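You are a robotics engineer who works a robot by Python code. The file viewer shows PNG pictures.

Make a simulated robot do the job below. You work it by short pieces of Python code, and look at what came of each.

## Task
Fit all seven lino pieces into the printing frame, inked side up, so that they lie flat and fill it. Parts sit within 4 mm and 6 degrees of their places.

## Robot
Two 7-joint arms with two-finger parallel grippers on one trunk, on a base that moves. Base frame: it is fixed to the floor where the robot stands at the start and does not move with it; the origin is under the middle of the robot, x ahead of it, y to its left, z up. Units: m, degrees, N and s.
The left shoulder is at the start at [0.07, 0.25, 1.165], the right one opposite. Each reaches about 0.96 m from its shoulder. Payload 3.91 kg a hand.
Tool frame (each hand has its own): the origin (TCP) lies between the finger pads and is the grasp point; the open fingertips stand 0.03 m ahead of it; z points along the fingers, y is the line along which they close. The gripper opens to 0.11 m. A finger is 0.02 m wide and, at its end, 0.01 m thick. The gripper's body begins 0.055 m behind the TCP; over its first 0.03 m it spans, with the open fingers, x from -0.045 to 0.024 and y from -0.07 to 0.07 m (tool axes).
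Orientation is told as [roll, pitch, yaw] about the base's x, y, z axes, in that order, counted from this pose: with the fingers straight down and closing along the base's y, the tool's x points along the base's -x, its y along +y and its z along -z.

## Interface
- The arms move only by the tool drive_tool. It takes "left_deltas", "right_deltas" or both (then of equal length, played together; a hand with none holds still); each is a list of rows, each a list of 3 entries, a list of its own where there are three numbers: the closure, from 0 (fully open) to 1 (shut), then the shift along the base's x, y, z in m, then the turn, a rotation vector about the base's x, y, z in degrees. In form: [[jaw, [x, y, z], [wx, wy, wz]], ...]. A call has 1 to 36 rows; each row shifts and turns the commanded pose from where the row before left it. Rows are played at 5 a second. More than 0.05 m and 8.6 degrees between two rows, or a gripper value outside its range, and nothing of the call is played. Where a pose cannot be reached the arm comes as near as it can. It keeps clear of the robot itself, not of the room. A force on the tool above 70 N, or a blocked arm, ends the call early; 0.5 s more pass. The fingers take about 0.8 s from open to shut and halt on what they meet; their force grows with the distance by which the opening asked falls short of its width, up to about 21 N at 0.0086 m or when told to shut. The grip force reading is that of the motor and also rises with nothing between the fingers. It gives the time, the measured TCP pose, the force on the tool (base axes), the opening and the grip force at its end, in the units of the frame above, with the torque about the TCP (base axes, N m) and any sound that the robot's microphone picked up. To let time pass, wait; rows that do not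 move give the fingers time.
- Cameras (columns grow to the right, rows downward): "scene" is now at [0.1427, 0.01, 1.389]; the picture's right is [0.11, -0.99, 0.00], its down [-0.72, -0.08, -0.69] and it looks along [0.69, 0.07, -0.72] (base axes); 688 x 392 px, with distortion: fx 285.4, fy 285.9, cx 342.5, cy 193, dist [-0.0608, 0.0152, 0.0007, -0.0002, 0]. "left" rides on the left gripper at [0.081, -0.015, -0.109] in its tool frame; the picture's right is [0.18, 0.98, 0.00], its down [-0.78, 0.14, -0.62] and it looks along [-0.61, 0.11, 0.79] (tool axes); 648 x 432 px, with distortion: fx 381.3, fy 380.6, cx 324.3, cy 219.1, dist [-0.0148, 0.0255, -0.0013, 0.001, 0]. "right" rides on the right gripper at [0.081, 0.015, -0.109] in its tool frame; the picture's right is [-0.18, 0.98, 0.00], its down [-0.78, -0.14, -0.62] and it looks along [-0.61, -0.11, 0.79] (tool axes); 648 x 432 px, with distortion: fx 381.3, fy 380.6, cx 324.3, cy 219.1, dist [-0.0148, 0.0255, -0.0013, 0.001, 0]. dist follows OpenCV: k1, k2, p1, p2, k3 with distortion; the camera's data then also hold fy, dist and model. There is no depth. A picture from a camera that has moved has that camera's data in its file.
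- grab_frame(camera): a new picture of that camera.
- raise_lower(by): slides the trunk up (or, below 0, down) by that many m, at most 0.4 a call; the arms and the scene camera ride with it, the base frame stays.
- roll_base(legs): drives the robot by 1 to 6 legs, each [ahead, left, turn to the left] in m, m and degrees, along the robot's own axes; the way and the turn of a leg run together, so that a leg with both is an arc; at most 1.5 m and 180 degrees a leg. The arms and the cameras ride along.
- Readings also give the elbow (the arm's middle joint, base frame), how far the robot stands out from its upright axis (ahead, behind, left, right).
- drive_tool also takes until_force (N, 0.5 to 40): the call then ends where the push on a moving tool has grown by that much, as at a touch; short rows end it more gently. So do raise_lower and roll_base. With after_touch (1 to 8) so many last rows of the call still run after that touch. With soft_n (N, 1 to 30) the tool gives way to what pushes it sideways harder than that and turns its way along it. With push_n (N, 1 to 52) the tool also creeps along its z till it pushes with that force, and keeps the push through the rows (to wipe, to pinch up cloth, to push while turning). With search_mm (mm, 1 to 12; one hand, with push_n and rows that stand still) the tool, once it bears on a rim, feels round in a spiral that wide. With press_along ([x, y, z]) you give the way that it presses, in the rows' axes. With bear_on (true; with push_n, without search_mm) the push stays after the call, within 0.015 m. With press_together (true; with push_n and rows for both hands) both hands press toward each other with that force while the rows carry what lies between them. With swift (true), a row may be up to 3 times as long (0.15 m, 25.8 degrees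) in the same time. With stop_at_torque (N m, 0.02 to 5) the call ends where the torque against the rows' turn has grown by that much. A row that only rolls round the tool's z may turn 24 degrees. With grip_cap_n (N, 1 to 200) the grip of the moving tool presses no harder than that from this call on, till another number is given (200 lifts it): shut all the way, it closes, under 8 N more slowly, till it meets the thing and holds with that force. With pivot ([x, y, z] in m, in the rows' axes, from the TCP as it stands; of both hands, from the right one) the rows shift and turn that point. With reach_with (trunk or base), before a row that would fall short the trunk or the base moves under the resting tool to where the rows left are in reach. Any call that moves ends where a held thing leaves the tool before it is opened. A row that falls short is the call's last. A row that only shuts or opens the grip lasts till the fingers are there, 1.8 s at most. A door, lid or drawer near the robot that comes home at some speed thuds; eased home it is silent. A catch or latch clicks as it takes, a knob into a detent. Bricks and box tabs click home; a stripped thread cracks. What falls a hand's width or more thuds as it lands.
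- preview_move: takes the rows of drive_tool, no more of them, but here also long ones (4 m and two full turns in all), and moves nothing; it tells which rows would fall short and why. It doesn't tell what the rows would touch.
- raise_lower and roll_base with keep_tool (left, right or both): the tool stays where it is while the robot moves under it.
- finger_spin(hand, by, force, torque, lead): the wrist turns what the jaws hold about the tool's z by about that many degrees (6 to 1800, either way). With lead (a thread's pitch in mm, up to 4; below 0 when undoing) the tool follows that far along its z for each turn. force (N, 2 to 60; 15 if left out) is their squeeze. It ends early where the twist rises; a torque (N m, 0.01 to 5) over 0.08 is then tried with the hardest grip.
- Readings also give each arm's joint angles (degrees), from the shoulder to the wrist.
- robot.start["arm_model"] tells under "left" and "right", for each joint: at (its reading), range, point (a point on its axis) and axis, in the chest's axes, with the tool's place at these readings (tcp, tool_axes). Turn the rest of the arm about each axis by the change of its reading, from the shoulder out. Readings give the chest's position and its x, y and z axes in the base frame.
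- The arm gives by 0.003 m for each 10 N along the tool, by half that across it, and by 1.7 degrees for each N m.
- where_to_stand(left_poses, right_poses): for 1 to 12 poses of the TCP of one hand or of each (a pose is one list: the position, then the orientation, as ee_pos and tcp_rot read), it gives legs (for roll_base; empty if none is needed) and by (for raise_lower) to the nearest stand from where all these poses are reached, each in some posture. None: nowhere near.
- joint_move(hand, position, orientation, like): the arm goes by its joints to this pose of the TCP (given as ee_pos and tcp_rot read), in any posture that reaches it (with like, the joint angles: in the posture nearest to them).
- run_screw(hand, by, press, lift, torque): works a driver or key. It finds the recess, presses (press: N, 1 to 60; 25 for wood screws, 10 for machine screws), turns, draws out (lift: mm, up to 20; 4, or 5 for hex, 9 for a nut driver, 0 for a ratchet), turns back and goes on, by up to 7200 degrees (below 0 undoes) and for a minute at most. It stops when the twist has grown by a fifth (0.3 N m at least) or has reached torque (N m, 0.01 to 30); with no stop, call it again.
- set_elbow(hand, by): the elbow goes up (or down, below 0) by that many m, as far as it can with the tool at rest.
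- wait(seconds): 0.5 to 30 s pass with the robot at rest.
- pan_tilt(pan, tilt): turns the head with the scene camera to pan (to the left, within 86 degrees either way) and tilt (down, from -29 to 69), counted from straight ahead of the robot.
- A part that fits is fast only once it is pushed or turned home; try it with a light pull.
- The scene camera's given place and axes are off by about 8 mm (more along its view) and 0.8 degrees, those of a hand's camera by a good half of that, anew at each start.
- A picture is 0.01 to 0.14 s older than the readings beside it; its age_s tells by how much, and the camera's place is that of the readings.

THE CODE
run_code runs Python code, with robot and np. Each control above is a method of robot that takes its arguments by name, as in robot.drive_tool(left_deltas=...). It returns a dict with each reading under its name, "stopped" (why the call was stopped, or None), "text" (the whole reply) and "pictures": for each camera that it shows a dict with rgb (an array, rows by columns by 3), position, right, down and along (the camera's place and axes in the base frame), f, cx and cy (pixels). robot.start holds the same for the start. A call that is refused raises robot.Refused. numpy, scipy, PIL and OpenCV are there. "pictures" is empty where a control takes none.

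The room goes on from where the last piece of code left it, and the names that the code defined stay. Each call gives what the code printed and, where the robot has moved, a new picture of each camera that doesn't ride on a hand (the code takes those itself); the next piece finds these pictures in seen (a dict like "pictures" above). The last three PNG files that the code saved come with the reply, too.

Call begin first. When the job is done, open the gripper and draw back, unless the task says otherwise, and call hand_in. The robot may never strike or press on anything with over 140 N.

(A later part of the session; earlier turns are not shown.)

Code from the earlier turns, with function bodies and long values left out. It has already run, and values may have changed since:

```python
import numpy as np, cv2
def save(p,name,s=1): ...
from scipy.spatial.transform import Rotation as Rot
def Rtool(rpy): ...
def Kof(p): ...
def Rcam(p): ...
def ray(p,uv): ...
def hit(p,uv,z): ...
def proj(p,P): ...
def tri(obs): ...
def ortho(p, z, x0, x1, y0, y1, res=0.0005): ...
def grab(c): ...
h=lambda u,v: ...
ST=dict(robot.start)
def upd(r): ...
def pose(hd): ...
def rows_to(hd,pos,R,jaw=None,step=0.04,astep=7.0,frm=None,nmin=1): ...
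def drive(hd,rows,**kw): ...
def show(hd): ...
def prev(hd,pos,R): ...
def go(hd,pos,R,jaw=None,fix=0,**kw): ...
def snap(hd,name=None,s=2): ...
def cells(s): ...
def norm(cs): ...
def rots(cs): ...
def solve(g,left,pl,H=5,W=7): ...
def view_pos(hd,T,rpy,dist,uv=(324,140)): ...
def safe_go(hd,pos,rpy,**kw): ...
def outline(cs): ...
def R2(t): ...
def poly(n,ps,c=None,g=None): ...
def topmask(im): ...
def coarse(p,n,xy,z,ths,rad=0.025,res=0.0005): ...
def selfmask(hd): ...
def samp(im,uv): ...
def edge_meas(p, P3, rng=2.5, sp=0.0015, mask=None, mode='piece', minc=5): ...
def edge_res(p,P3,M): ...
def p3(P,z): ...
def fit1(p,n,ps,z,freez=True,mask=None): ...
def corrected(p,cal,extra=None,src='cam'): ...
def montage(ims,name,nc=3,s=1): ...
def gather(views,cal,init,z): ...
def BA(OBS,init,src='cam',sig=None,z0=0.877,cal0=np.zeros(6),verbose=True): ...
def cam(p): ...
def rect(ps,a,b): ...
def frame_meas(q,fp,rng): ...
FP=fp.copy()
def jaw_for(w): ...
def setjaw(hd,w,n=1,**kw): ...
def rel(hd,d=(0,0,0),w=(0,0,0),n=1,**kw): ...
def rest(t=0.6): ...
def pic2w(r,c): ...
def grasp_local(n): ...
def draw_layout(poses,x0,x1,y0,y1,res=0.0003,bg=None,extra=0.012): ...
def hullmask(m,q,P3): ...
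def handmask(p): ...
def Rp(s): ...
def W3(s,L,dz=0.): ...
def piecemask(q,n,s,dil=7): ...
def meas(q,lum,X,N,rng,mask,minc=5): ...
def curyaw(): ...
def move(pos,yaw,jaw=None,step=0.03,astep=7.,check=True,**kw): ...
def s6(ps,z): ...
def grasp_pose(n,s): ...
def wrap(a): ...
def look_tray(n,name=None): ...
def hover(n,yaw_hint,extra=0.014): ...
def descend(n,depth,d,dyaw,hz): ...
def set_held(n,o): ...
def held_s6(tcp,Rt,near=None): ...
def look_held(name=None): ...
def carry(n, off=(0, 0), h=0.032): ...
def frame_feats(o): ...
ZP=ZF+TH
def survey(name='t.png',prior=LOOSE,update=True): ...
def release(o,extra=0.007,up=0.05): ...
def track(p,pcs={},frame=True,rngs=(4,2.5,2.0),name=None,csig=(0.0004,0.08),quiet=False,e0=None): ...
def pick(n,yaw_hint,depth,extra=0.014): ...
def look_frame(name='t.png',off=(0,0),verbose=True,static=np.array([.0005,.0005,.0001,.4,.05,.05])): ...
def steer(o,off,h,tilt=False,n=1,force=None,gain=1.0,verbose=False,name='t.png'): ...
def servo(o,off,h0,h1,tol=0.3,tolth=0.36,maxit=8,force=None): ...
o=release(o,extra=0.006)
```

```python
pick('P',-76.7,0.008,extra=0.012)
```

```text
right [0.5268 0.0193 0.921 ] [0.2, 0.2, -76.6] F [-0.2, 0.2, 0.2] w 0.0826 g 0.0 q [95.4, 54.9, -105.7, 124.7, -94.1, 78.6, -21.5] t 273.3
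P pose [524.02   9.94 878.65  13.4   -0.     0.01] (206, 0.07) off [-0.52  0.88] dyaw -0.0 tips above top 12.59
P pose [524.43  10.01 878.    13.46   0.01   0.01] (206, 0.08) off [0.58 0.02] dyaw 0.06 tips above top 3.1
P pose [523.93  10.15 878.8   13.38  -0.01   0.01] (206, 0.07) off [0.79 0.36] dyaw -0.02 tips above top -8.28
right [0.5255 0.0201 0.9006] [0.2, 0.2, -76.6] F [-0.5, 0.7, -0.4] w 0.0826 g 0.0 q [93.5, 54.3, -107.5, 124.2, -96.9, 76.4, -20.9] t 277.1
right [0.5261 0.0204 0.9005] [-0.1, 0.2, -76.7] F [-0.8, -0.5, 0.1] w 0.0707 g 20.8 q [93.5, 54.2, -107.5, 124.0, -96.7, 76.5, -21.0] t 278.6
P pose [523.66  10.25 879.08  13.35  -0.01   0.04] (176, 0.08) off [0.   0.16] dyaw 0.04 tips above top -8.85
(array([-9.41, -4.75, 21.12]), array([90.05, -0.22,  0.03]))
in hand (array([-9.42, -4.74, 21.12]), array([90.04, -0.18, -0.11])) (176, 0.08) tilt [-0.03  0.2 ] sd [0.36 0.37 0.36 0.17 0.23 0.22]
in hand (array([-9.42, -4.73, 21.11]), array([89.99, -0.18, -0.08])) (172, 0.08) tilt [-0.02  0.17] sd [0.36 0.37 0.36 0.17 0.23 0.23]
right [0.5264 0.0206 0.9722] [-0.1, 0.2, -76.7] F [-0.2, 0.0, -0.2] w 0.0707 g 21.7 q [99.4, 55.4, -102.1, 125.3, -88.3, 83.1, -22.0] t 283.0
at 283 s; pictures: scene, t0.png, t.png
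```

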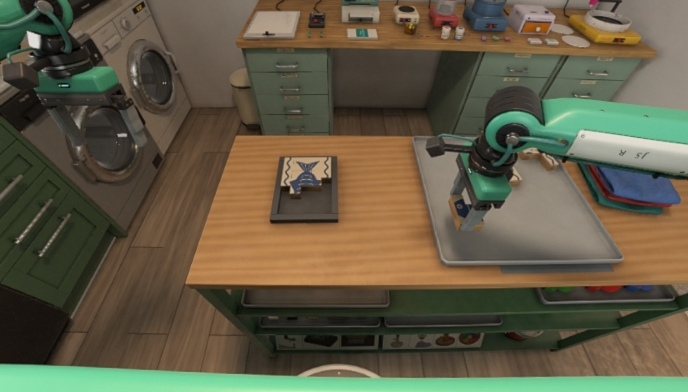

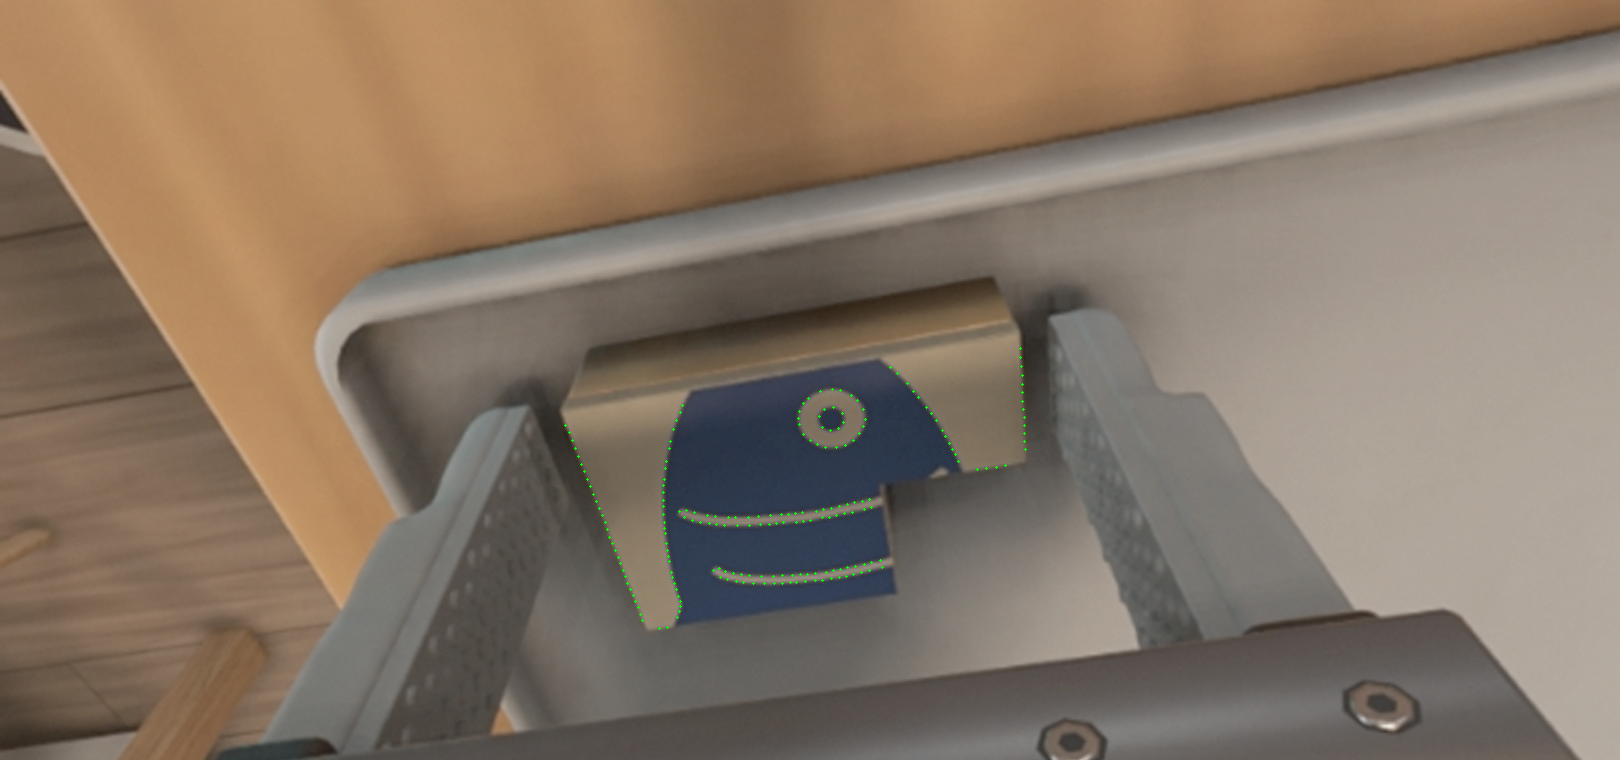

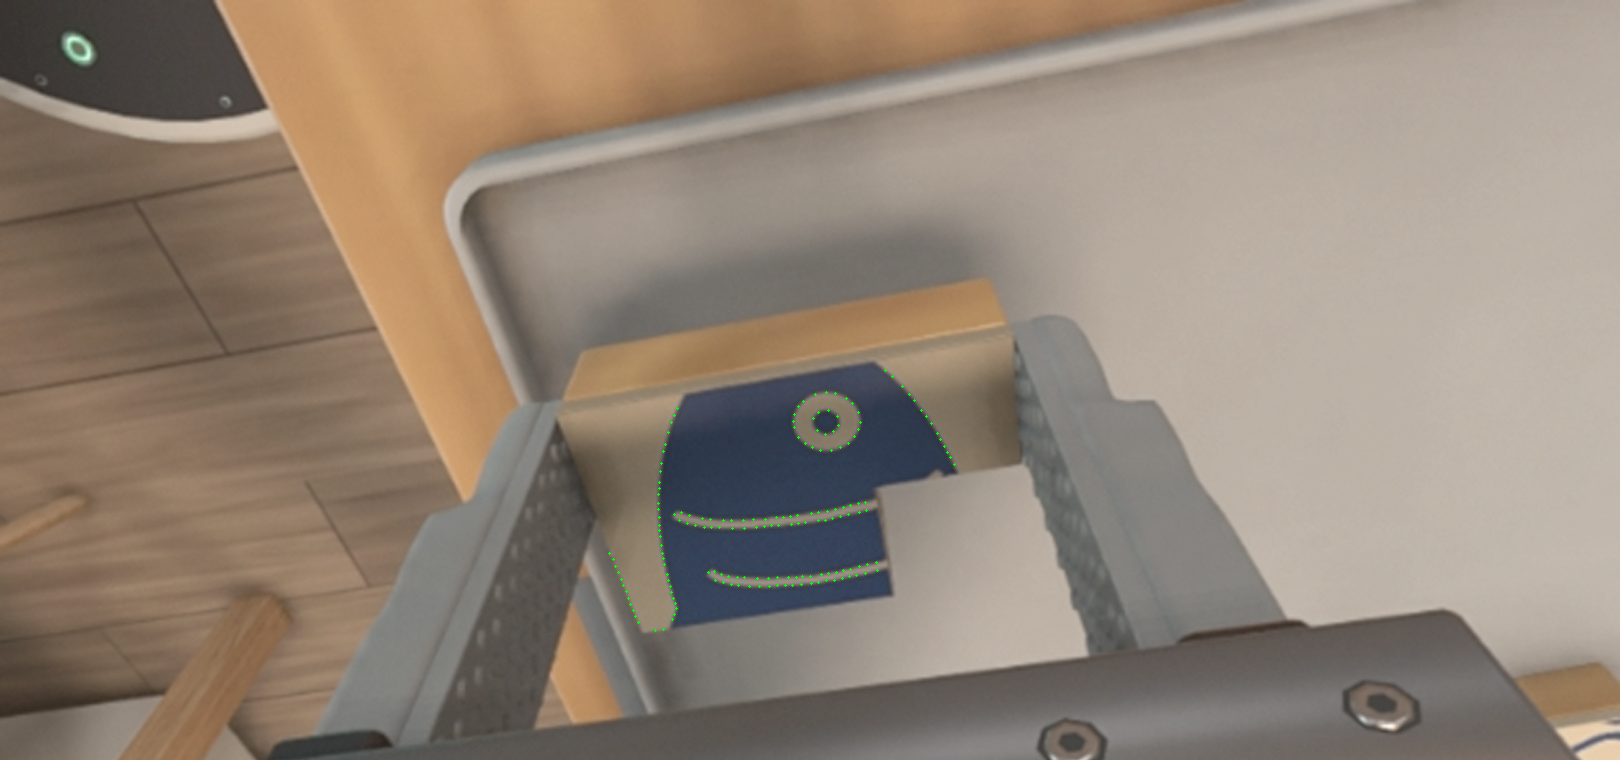

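```python
carry('P',off=np.array([-0.0025,-0.0025]),h=0.034)
o=look_frame()
o=steer(o,(-2.5,-2.5),27,tilt=True)
if abs(o['err']*1e3+2.5).max()<1.3:
    o=steer(o,(-2.5,-2.5),15,n=4,force=3,gain=0.5)
if abs(o['err']*1e3+2.5).max()<1.3 and o['h']<0.017:
    o=steer(o,(-2.5,-2.5),4,n=4,force=3,gain=0.5,verbose=True)
    if o['h']<0.006: o=servo(o,(0.4,-0.1),3.2,1.8,tol=0.25)
```

```text
right [0.5336 0.3459 0.9354] [0.1, 0.4, 14.0] F [-0.9, -0.1, -0.8] w 0.0707 g 21.1 q [93.0, 6.6, -99.1, 89.9, -86.7, 81.1, -99.2] t 288.4
 cam e [-0.51  0.03  0.28  0.03  0.05 -0.02] sd [0.2  0.24 0.17 0.06 0.06 0.06] frame n 122 med 0.08
P err(long,short) [-1.45 -2.53] dth -0.26 above floor 35.27 tilt [-0.05  0.19] fit (159, 0.08) F [0.3, 0.0, -1.0] hand [-9.46 -4.76 21.22] [89.96 -0.25 -0.15]
    T [ 0.15 -0.22] -0.23 (0, 9)
    Y [ 0.19 -0.45] -0.01 (0, 9)
    F [ 0.03 -0.03] -0.03 (55, 0.05)
    W [ 0.37 -0.33] 0.24 (36, 0.03)
P err(long,short) [-2.65 -2.45] dth -0.21 above floor 27.14 tilt [0.01 0.26] fit (162, 0.08) F [0.0, 0.7, 0.2] hand [-9.29 -4.71 20.96] [90.   -0.11 -0.04]
P err(long,short) [-2.39 -3.12] dth -0.24 above floor 14.4 tilt [-0.02  0.24] fit (167, 0.07) F [0.7, -0.3, -0.5] hand [-9.42 -4.74 21.14] [89.99 -0.21 -0.09]
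 cam e [-0.38  0.36 -0.64  0.08  0.05 -0.  ] sd [0.18 0.22 0.13 0.06 0.07 0.06] frame n 120 med 0.10
P err(long,short) [-2.61 -2.52] dth -0.2 above floor 4.14 tilt [0.03 0.3 ] fit (170, 0.08) F [0.3, -0.6, -0.7] hand [-9.34 -4.72 21.02] [90.01 -0.15 -0.09]
    T [ 0.15 -0.22] -0.23 (0, 9)
    Y [ 0.19 -0.45] -0.01 (0, 9)
    F [-0.07 -0.14] -0.04 (37, 0.07)
    W [ 0.29 -0.51] 0.25 (34, 0.07)
P err(long,short) [ 0.48 -0.69] dth -0.22 above floor 1.96 tilt [0.   0.33] fit (169, 0.08) F [-0.9, 0.3, -0.8] hand [-9.28 -4.7  20.93] [90.03 -0.12 -0.01]
P err(long,short) [ 0.43 -0.7 ] dth -0.2 above floor 2.93 tilt [0.01 0.32] fit (169, 0.09) F [-0.5, 0.1, -0.2] hand [-9.23 -4.69 20.86] [90.04 -0.06  0.02]
P err(long,short) [0.56 0.12] dth -0.19 above floor 1.72 tilt [0.05 0.34] fit (168, 0.08) F [-0.1, 0.0, 0.8] hand [-9.28 -4.71 20.94] [90.02 -0.12 -0.07]
at 297 s; pictures: scene, t.png
```

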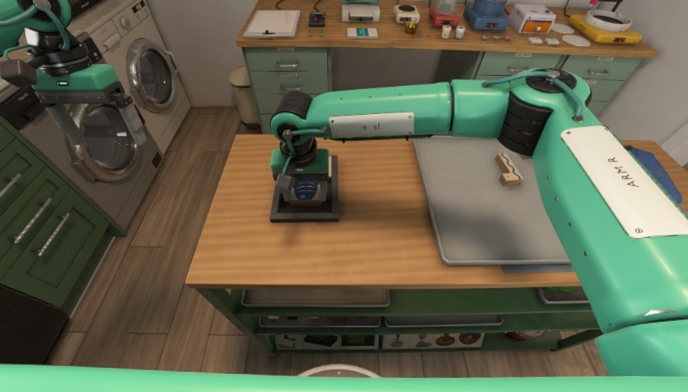

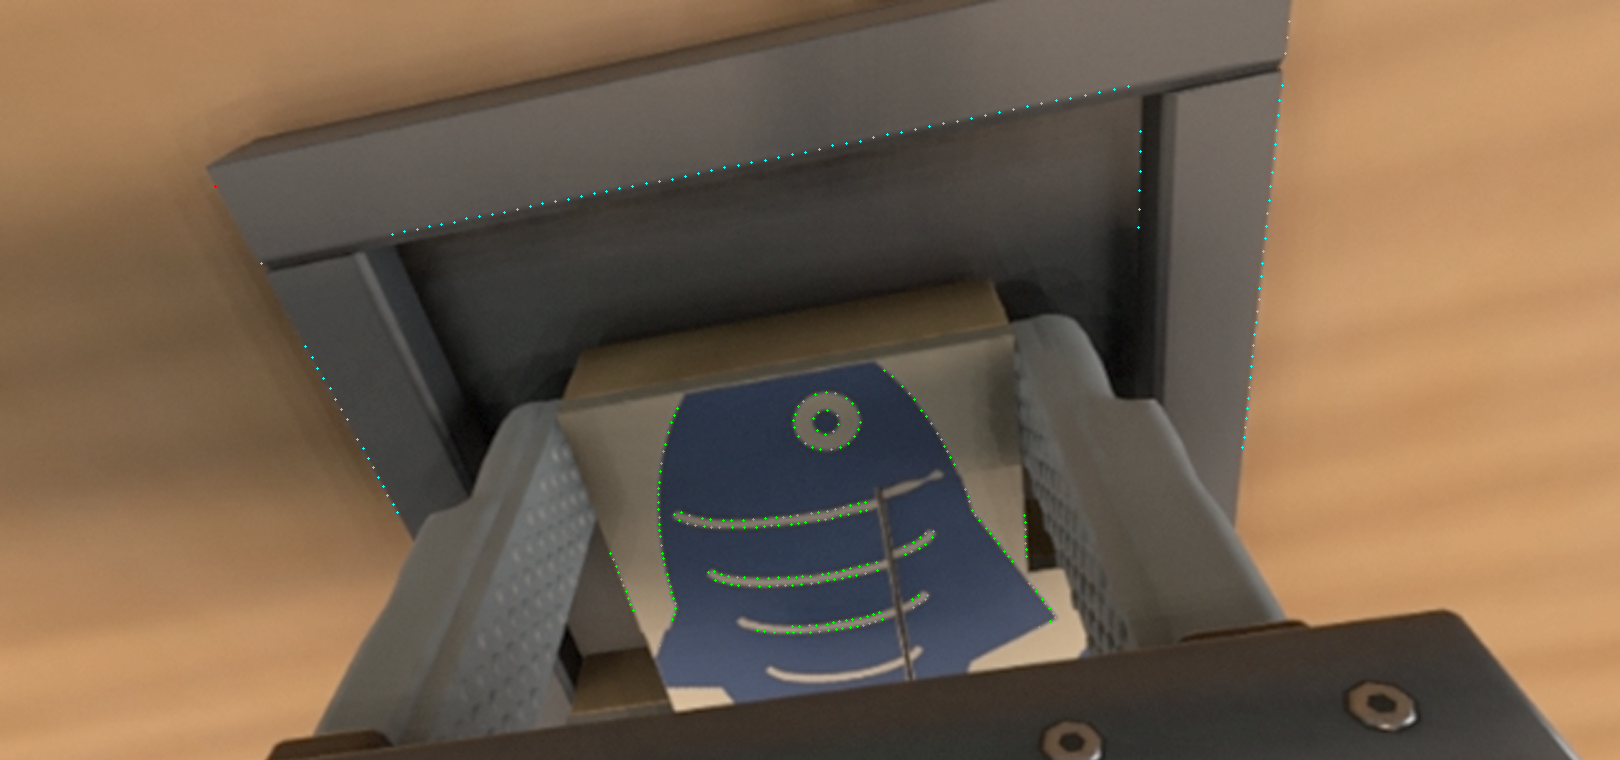

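```python
r=rel('right',(0,0,-0.005),n=5,until_force=3); o=look_frame(); show('right')
if o['h']<0.0015 and abs(o['err']).max()<0.001: o=release(o)
def overview(yaw,name='t.png',dist=0.30,pitch=0):
    pos=view_pos('right',[*FP[:2],ZP],[0,0,yaw],dist,(324,125)); move(pos,yaw,jaw=0.0); return survey(name)
o=overview(-30,'t1.png')
```

```text
STOPPED stopped in row 5 (right hand): the force on the tool changed by as much as was asked; the commanded pose now lies on the row's line, as far along as the tool got
 cam e [-0.22  0.1  -0.08  0.03  0.03 -0.02] sd [0.17 0.22 0.12 0.06 0.07 0.06] frame n 121 med 0.11
P err(long,short) [ 0.82 -0.  ] dth -0.24 above floor 0.14 tilt [-0.02  0.22] fit (168, 0.08) F [0.3, -0.4, 0.1] hand [-9.41 -4.74 21.13] [89.98 -0.2  -0.11]
    T [ 0.15 -0.22] -0.23 (0, 9)
    Y [ 0.19 -0.45] -0.01 (0, 9)
    F [0.49 0.08] -0.11 (48, 0.07)
    W [ 0.47 -0.24] 0.05 (39, 0.07)
right [0.5349 0.3484 0.9004] [0.1, 0.4, 14.0] F [0.3, -0.4, 0.1] w 0.0707 g 20.7 q [90.2, 5.8, -101.0, 88.4, -89.3, 78.8, -99.5] t 298.6
right [0.5349 0.3484 0.9005] [0.0, 0.4, 14.0] F [0.4, 0.2, -0.4] w 0.0777 g 0.0 q [90.2, 5.8, -101.0, 88.3, -89.2, 78.9, -99.5] t 299.9
 cam e [-0.22  0.18 -0.16  0.04  0.03 -0.03] sd [0.17 0.22 0.12 0.07 0.07 0.06] frame n 113 med 0.11
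    T [ 0.15 -0.22] -0.23 z 23.3 tilt [0. 0.] (0, 9) sd [1. 1. 2. 1. 1. 1.]
    Y [ 0.19 -0.45] -0.01 z 23.3 tilt [0. 0.] (0, 9) sd [1. 1. 2. 1. 1. 1.]
    F [0.19 0.08] -0.15 z 23.69 tilt [-0.04  0.05] (52, 0.08) sd [0.64 0.32 0.86 0.31 0.79 0.71]
    W [ 0.58 -0.28] -0.05 z 23.1 tilt [0.13 0.01] (39, 0.07) sd [0.83 0.42 1.02 0.67 0.82 0.95]
    P [ 0.95 -0.01] -0.3 z 23.16 tilt [-0.04 -0.04] (180, 0.07) sd [0.18 0.09 0.28 0.19 0.32 0.33]
 cam e [ 0.42  0.   -1.53  0.02  0.07 -0.01] sd [0.2  0.25 0.18 0.06 0.06 0.05] frame n 116 med 0.08
    T [ 0.25 -0.07] -0.17 z 23.33 tilt [ 0. -0.] (104, 0.08) sd [0.29 0.14 0.25 0.29 0.19 0.2 ]
    Y [ 0.23 -0.37] -0.03 z 23.3 tilt [-0.  0.] (3, 0.01) sd [0.96 0.51 0.3  0.96 0.2  0.2 ]
    F [0.65 0.19] -0.13 z 23.42 tilt [-0.02 -0.04] (120, 0.06) sd [0.21 0.12 0.27 0.19 0.19 0.18]
    W [ 0.63 -0.28] -0.09 z 23.34 tilt [-0.01 -0.01] (168, 0.05) sd [0.24 0.12 0.27 0.16 0.18 0.18]
    P [0.91 0.  ] -0.24 z 23.57 tilt [-0.05  0.01] (191, 0.07) sd [0.14 0.09 0.22 0.19 0.19 0.18]
 cam e [-0.1   0.31 -0.26  0.06  0.07 -0.01] sd [0.27 0.29 0.21 0.05 0.05 0.05] frame n 220 med 0.05
    T [ 0.33 -0.01] -0.12 z 23.35 tilt [ 0.   -0.02] (202, 0.06) sd [0.19 0.13 0.27 0.18 0.18 0.19]
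    Y [ 0.29 -0.26] 0.01 z 23.33 tilt [ 0.03 -0.03] (162, 0.06) sd [0.21 0.18 0.28 0.21 0.18 0.19]
    F [0.75 0.22] -0.04 z 23.33 tilt [ 0.01 -0.01] (132, 0.06) sd [0.14 0.13 0.28 0.21 0.19 0.19]
    W [ 0.63 -0.19] -0.09 z 23.33 tilt [ 0.   -0.05] (188, 0.06) sd [0.16 0.17 0.29 0.18 0.19 0.18]
    P [1.01 0.07] -0.24 z 23.35 tilt [-0.05 -0.02] (186, 0.1) sd [0.11 0.15 0.28 0.26 0.19 0.19]
at 305 s; pictures: scene, t0.png, t.png, t1.png
```

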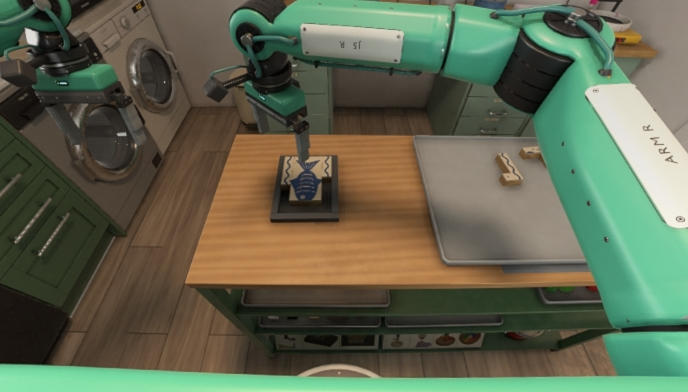

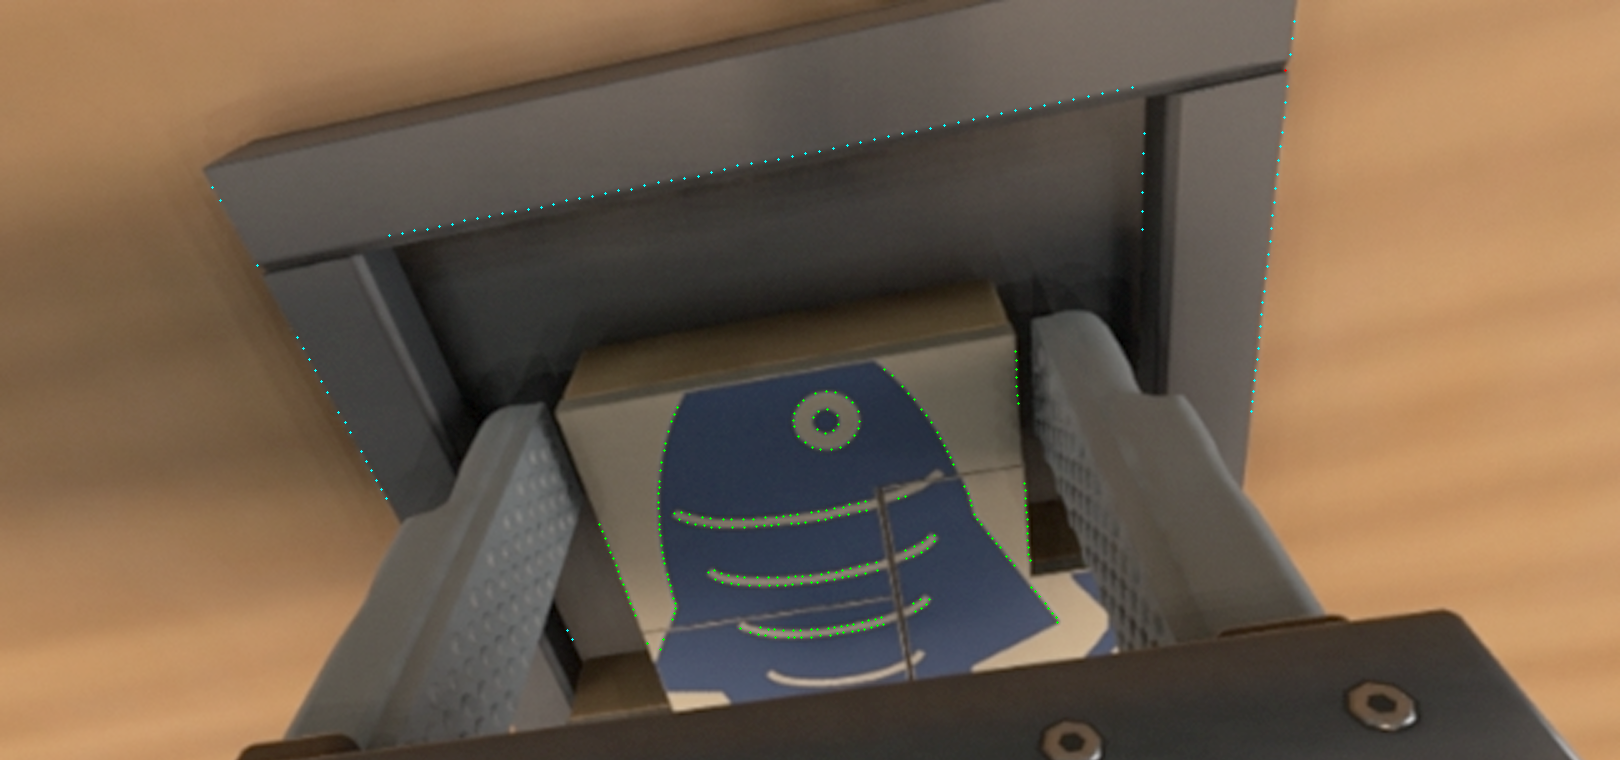

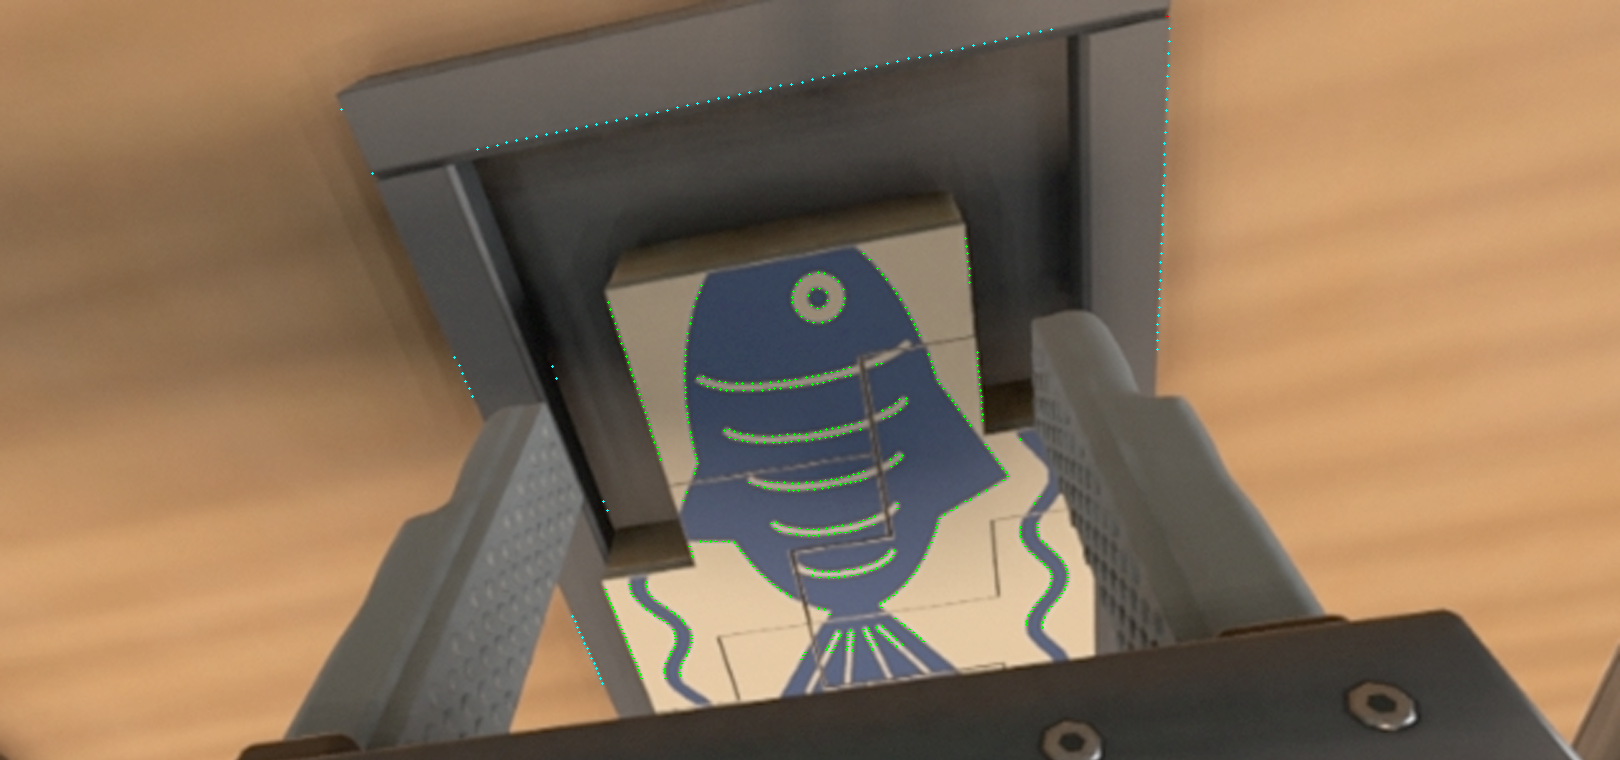

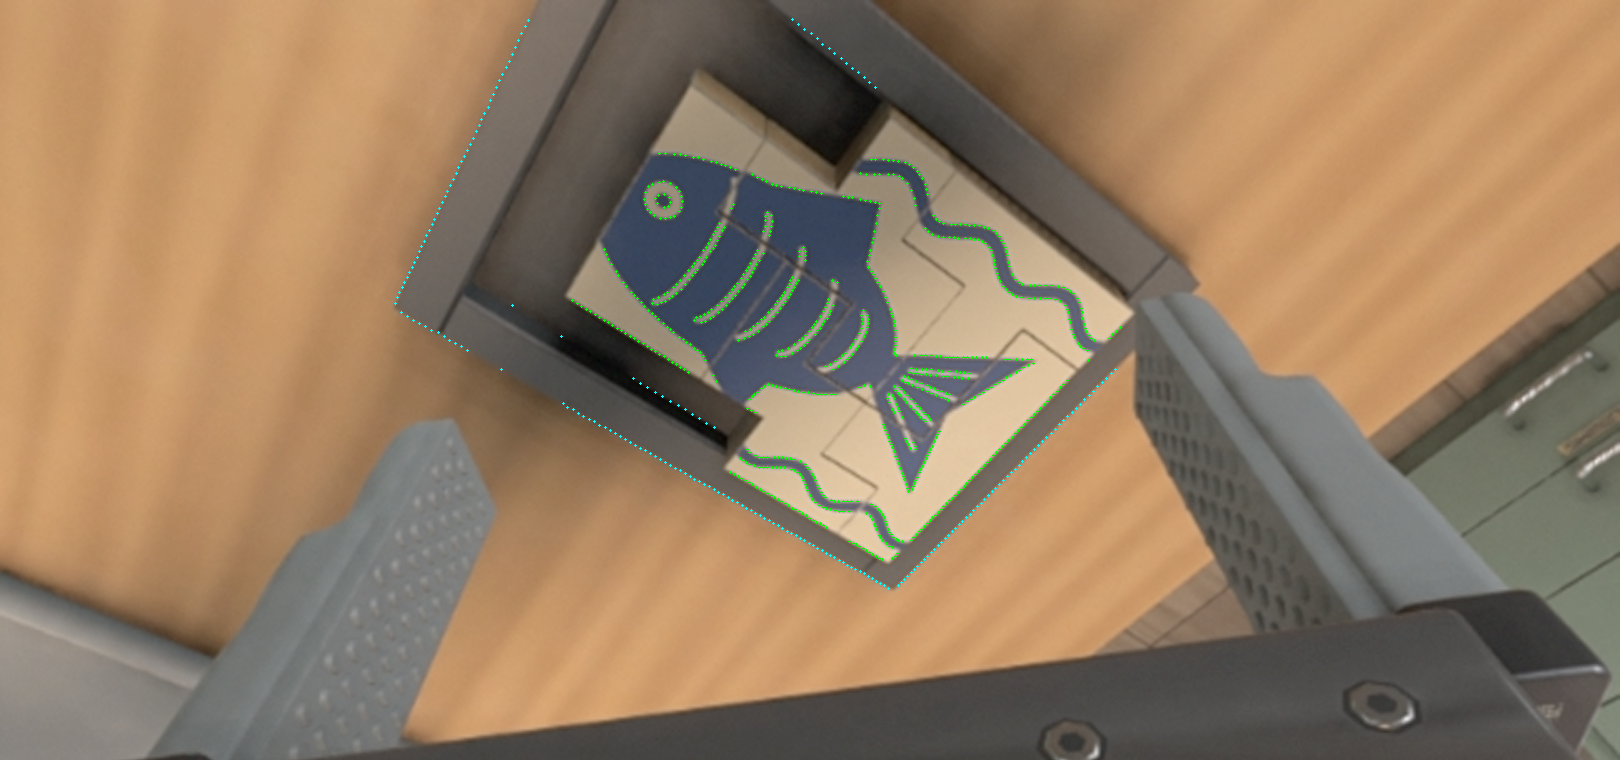

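```python
pick('L',-160.4,0.009,extra=0.012)
```

```text
right [ 0.7159 -0.1391  0.9214] [0.3, 0.1, -160.5] F [0.0, 0.5, -0.1] w 0.0592 g 0.2 q [97.7, 59.6, -108.9, 90.3, -86.6, 77.6, 22.3] t 311.2
L pose [ 747.64 -135.07  878.96   19.54   -0.      0.  ] (167, 0.11) off [1.38 1.03] dyaw 0.04 tips above top 12.36
L pose [ 747.24 -133.83  878.74   19.52   -0.     -0.  ] (176, 0.12) off [0.48 0.01] dyaw 0.02 tips above top 3.33
L pose [ 747.47 -133.51  878.86   19.52   -0.01   -0.  ] (184, 0.12) off [-0.09  0.34] dyaw 0.02 tips above top -9.57
right [ 0.7173 -0.1368  0.8994] [0.3, 0.1, -160.5] F [0.0, 0.3, 0.6] w 0.0592 g 0.0 q [95.5, 59.0, -109.1, 89.5, -87.4, 75.4, 22.2] t 314.7
right [ 0.7173 -0.1368  0.8995] [0.3, 0.0, -160.5] F [-0.4, 1.1, -1.0] w 0.0468 g 21.1 q [95.5, 58.9, -109.1, 89.4, -87.3, 75.5, 22.2] t 316.3
L pose [ 747.69 -133.38  878.97   19.66   -0.01    0.  ] (165, 0.11) off [0.07 0.31] dyaw 0.16 tips above top -9.66
(array([29.65,  6.86, 20.39]), array([-179.84,   -0.01,   -0.3 ]))
in hand (array([29.6 ,  6.84, 20.52]), array([-179.83,   -0.09,   -0.29])) (165, 0.13) tilt [-0.04  0.08] sd [0.36 0.36 0.35 0.1  0.28 0.24]
in hand (array([29.43,  6.82, 21.  ]), array([-179.85,   -0.3 ,   -0.32])) (157, 0.21) tilt [-0.08  0.28] sd [0.36 0.36 0.36 0.11 0.28 0.25]
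right [ 0.7187 -0.1368  0.9711] [0.3, 0.0, -160.5] F [0.1, 0.8, 0.8] w 0.0468 g 21.2 q [101.3, 59.8, -106.9, 90.5, -84.7, 82.8, 22.0] t 320.0
at 320 s; pictures: scene, t0.png, t.png
```

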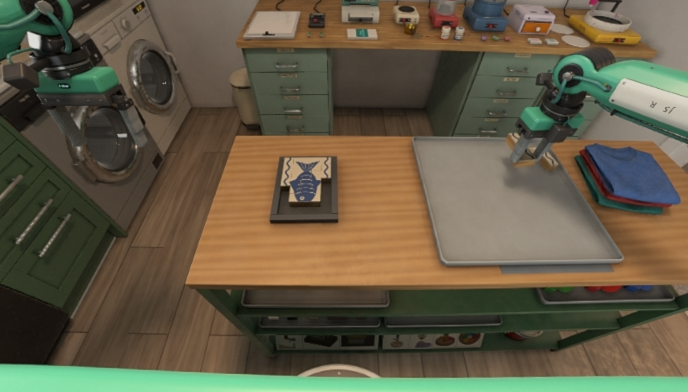

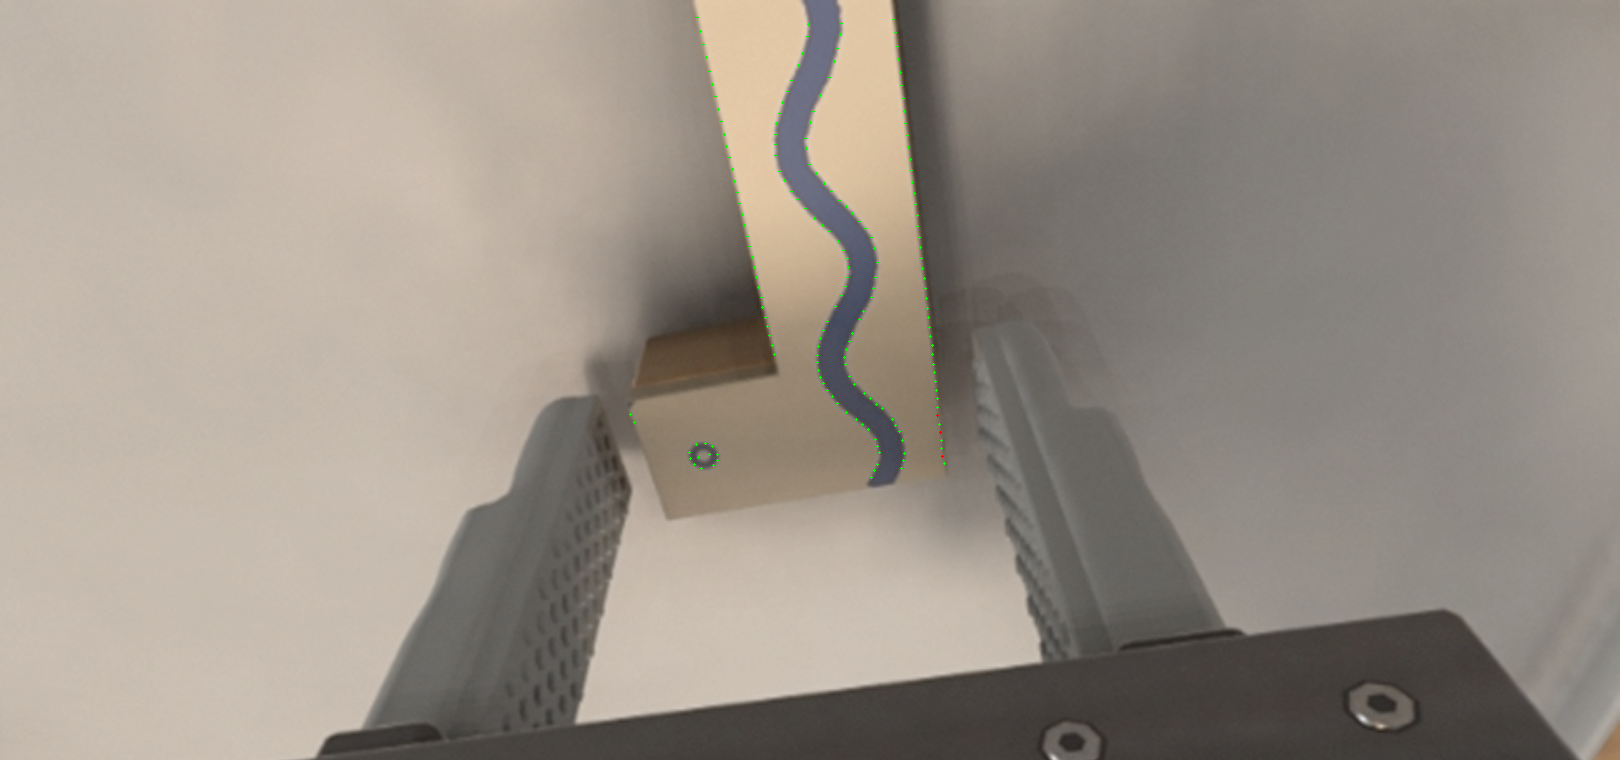

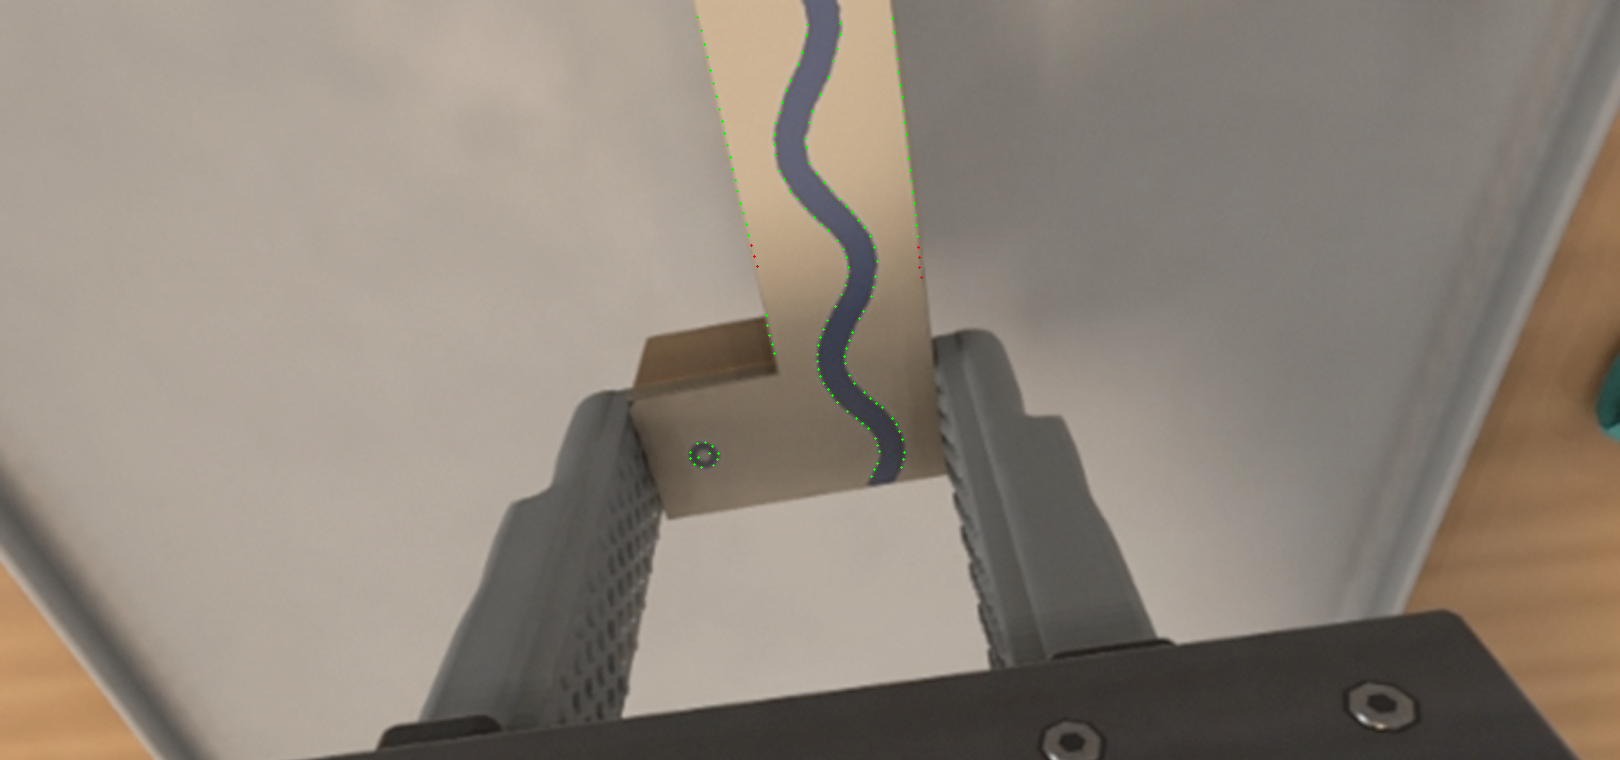

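```python
carry('L',off=np.array([-0.0012,-0.0018]),h=0.034)
o=look_frame()
o=steer(o,(-1.2,-1.8),27.5,tilt=True)
if abs(o['err']*1e3-[-1.2,-1.8]).max()<1.0 and abs(o['dth'])<0.5:
    o=steer(o,(-1.2,-1.8),15.5,n=4,force=3,gain=0.5,verbose=True)
    if o['h']<0.017: o=servo(o,(0.3,-0.05),15,13.5)
```

```text
right [0.5154 0.3053 0.9337] [-0.1, 0.2, -165.7] F [0.6, -0.7, 0.1] w 0.0468 g 21.3 q [96.3, 11.5, -102.8, 99.0, -86.0, 77.6, 84.1] t 326.1
 cam e [-0.11 -0.04 -0.51 -0.07  0.01 -0.04] sd [0.23 0.22 0.16 0.06 0.06 0.06] frame n 126 med 0.09
L err(long,short) [-3.02 -0.88] dth 0.25 above floor 34.28 tilt [ 0.4 -0.2] fit (143, 0.12) F [-0.1, -0.5, -1.2] hand [29.78  6.86 20.07] [-179.81    0.12   -0.31]
    T [ 0.33 -0.01] -0.12 (0, 9)
    Y [ 0.29 -0.26] 0.01 (0, 9)
    F [0.75 0.02] -0.08 (57, 0.15)
    W [ 0.63 -0.19] -0.09 (0, 9)
    P [ 1.15 -0.03] -0.22 (187, 0.14)
L err(long,short) [-0.62 -1.71] dth -0.19 above floor 27.26 tilt [-0.23 -0.09] fit (140, 0.14) F [-0.5, -0.2, -0.8] hand [29.71  6.86 20.27] [-179.82    0.03   -0.28]
 cam e [-0.38  0.91 -0.3   0.1   0.03  0.02] sd [0.22 0.21 0.15 0.06 0.06 0.06] frame n 114 med 0.12
L err(long,short) [-0.66 -2.38] dth -0.19 above floor 16.33 tilt [-0.22 -0.12] fit (137, 0.14) F [-0.8, 0.0, -0.8] hand [29.77  6.87 20.11] [-179.81    0.07   -0.15]
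    T [ 0.33 -0.01] -0.12 (0, 9)
    Y [ 0.29 -0.26] 0.01 (0, 9)
    F [ 0.8  -0.11] -0.12 (72, 0.17)
    W [ 0.66 -0.18] -0.11 (2, 0.01)
    P [ 1.12 -0.14] -0.38 (183, 0.13)
L err(long,short) [-0.24 -0.85] dth -0.15 above floor 14.25 tilt [-0.24 -0.2 ] fit (136, 0.13) F [-0.7, -0.5, 0.1] hand [29.85  6.87 19.91] [-179.81    0.17   -0.28]
L err(long,short) [ 0.52 -0.01] dth -0.27 above floor 12.81 tilt [-0.17 -0.41] fit (157, 0.13) F [-0.7, 0.2, -1.6] hand [29.82  6.89 20.06] [-179.85    0.31   -0.18]
at 331 s; pictures: scene, t.png
```

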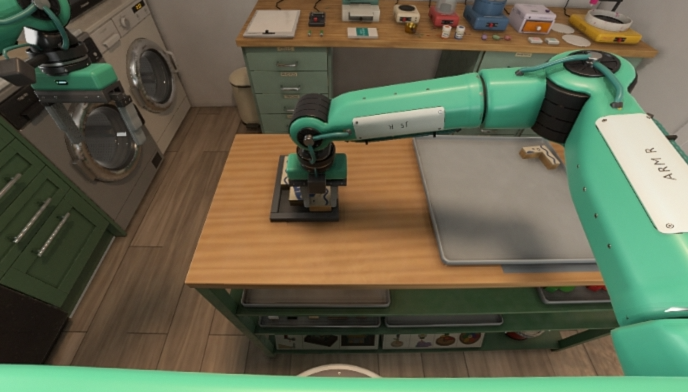

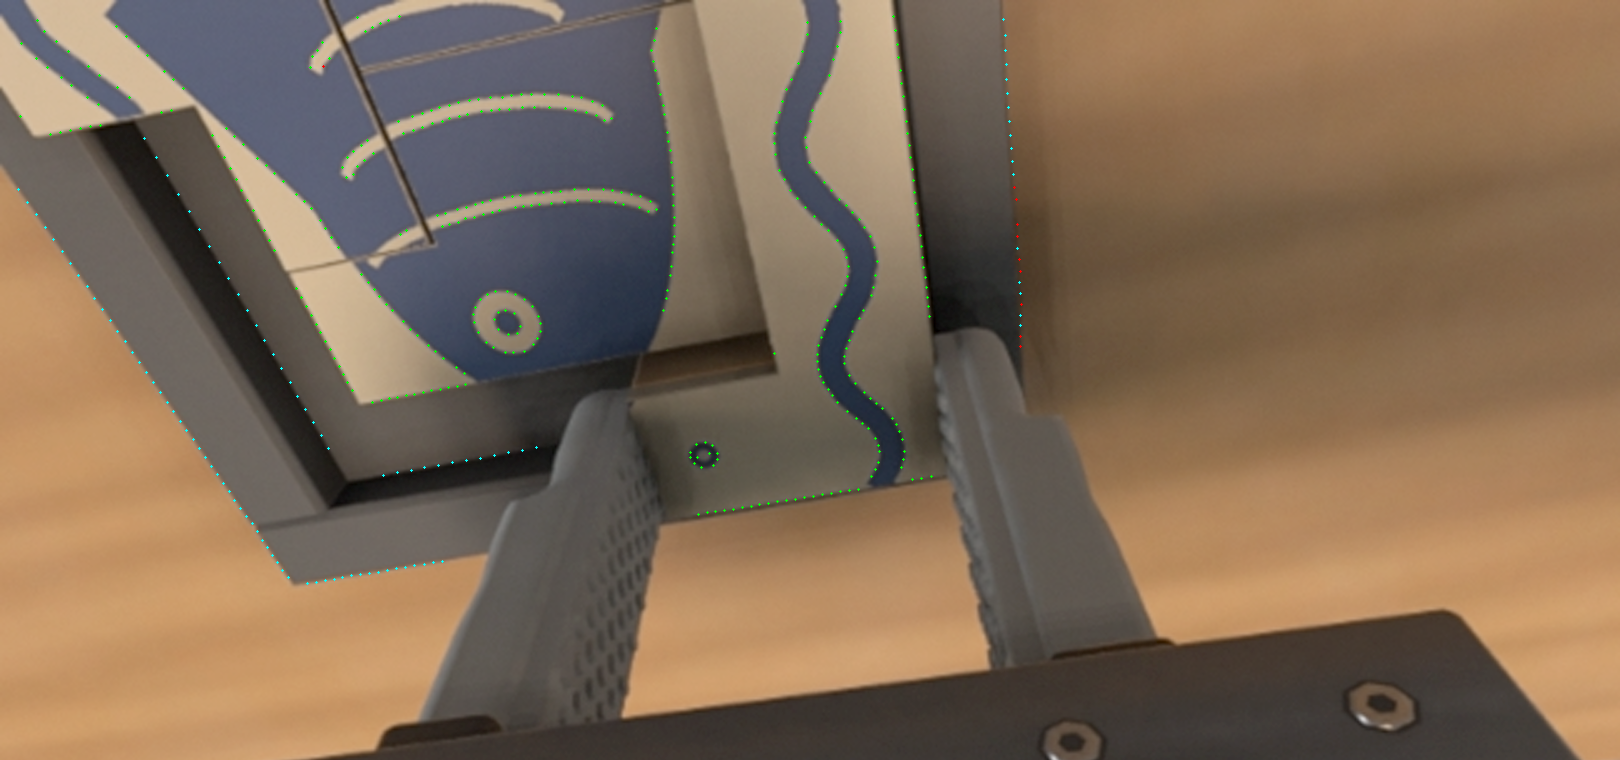

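```python
r=rel('right',(0,0,0.004-o['h']),n=6,until_force=3.5); o=look_frame()
if o['h']<0.006:
    o=servo(o,(0.4,-0.25),3.4,2.2,tol=0.3,maxit=4)
    r=rel('right',(0,0,-0.007),n=7,until_force=3); o=look_frame(); show('right')
    if o['h']<0.0015 and abs(o['err']).max()<0.0012: o=release(o,extra=0.006)
```

```text
cam e [-0.36  0.81 -0.3   0.09  0.03  0.03] sd [0.2  0.2  0.14 0.06 0.06 0.05] frame n 132 med 0.12
L err(long,short) [1.11 0.43] dth -0.22 above floor 4.49 tilt [-0.2  -0.19] fit (157, 0.11) F [0.1, -1.0, -0.7] hand [29.85  6.9  19.94] [-179.85    0.14   -0.17]
    T [ 0.33 -0.01] -0.12 (0, 9)
    Y [ 0.29 -0.26] 0.01 (0, 9)
    F [ 0.86 -0.16] -0.14 (71, 0.18)
    W [ 0.79 -0.13] -0.08 (23, 0.17)
    P [1.16 0.02] -0.29 (178, 0.14)
L err(long,short) [ 0.04 -0.6 ] dth -0.22 above floor 2.46 tilt [-0.2  -0.24] fit (157, 0.1) F [0.1, -0.3, 0.4] hand [29.84  6.89 19.94] [-179.84    0.14   -0.2 ]
L err(long,short) [ 1.15 -0.66] dth -0.2 above floor 3.57 tilt [-0.11 -0.25] fit (157, 0.12) F [-0.5, 0.1, -1.2] hand [29.89  6.89 19.84] [-179.85    0.2    -0.24]
L err(long,short) [ 0.81 -0.61] dth -0.1 above floor 2.13 tilt [-0.15 -0.26] fit (157, 0.1) F [-0.2, 0.7, -0.9] hand [29.9   6.89 19.79] [-179.85    0.24   -0.3 ]
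L err(long,short) [0.61 0.19] dth -0.23 above floor 2.99 tilt [-0.18 -0.31] fit (157, 0.11) F [-0.2, 0.0, -0.3] hand [29.89  6.9  19.81] [-179.85    0.21   -0.17]
STOPPED stopped in row 5 (right hand): the force on the tool changed by as much as was asked; the commanded pose now lies on the row's line, as far along as the tool got
 cam e [-0.23  0.5  -1.24 -0.02 -0.04  0.05] sd [0.19 0.19 0.14 0.06 0.06 0.05] frame n 134 med 0.15
L err(long,short) [-0.24  0.03] dth -0.21 above floor 0.61 tilt [-0.12 -0.33] fit (157, 0.1) F [0.7, -0.4, -0.5] hand [29.92  6.9  19.73] [-179.85    0.26   -0.24]
    T [ 0.33 -0.01] -0.12 (0, 9)
    Y [ 0.29 -0.26] 0.01 (0, 9)
    F [ 0.85 -0.07] -0.07 (63, 0.21)
    W [ 0.79 -0.2 ] -0.13 (11, 0.08)
    P [1.16 0.08] -0.29 (183, 0.14)
right [0.5177 0.307  0.9005] [0.4, 0.0, -166.2] F [0.7, -0.4, -0.5] w 0.0468 g 20.9 q [93.5, 10.5, -104.8, 97.3, -88.6, 75.8, 84.3] t 339.5
right [0.5177 0.3069 0.9006] [0.5, 0.0, -166.2] F [0.7, -0.5, -0.4] w 0.0526 g 0.0 q [93.6, 10.5, -104.8, 97.3, -88.5, 75.9, 84.2] t 340.8
 cam e [-0.34  0.54 -1.3  -0.   -0.03  0.05] sd [0.21 0.2  0.15 0.06 0.06 0.06] frame n 128 med 0.13
    T [ 0.33 -0.01] -0.12 z 23.3 tilt [0. 0.] (0, 9) sd [1. 1. 2. 1. 1. 1.]
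    Y [ 0.29 -0.26] 0.01 z 23.3 tilt [0. 0.] (0, 9) sd [1. 1. 2. 1. 1. 1.]
    F [0.73 0.09] -0.18 z 23.24 tilt [-0.25 -0.52] (63, 0.17) sd [0.25 0.37 0.7  0.24 0.53 0.59]
    W [ 0.73 -0.12] -0.12 z 23.14 tilt [-0.04 -0.02] (11, 0.08) sd [0.4  0.79 1.66 0.7  0.98 0.99]
    P [1.09 0.15] -0.27 z 23.11 tilt [-0.14 -0.21] (183, 0.14) sd [0.16 0.11 0.37 0.13 0.31 0.47]
    L [-0.4   0.07] -0.2 z 23.9 tilt [-0.07 -0.59] (175, 0.1) sd [0.18 0.08 0.4  0.09 0.43 0.36]
 cam e [-0.2   0.14 -1.26 -0.01 -0.03  0.01] sd [0.24 0.24 0.16 0.06 0.06 0.05] frame n 160 med 0.11
    T [ 0.33 -0.01] -0.12 z 23.3 tilt [0. 0.] (0, 9) sd [1.  1.  0.3 1.  0.2 0.2]
    Y [ 0.29 -0.26] 0.01 z 23.3 tilt [0. 0.] (0, 9) sd [1.  1.  0.3 1.  0.2 0.2]
    F [0.61 0.1 ] -0.19 z 23.22 tilt [-0.05 -0.01] (59, 0.12) sd [0.14 0.17 0.28 0.21 0.19 0.2 ]
    W [ 0.63 -0.19] -0.09 z 23.3 tilt [0. 0.] (0, 9) sd [1.  1.  0.3 1.  0.2 0.2]
    P [0.91 0.37] -0.33 z 23.03 tilt [-0.09 -0.08] (178, 0.1) sd [0.11 0.09 0.22 0.16 0.18 0.19]
    L [-0.71  0.3 ] -0.21 z 23.46 tilt [-0.02 -0.03] (172, 0.13) sd [0.14 0.08 0.24 0.12 0.19 0.18]
at 344 s; pictures: scene, t0.png, t.png
```

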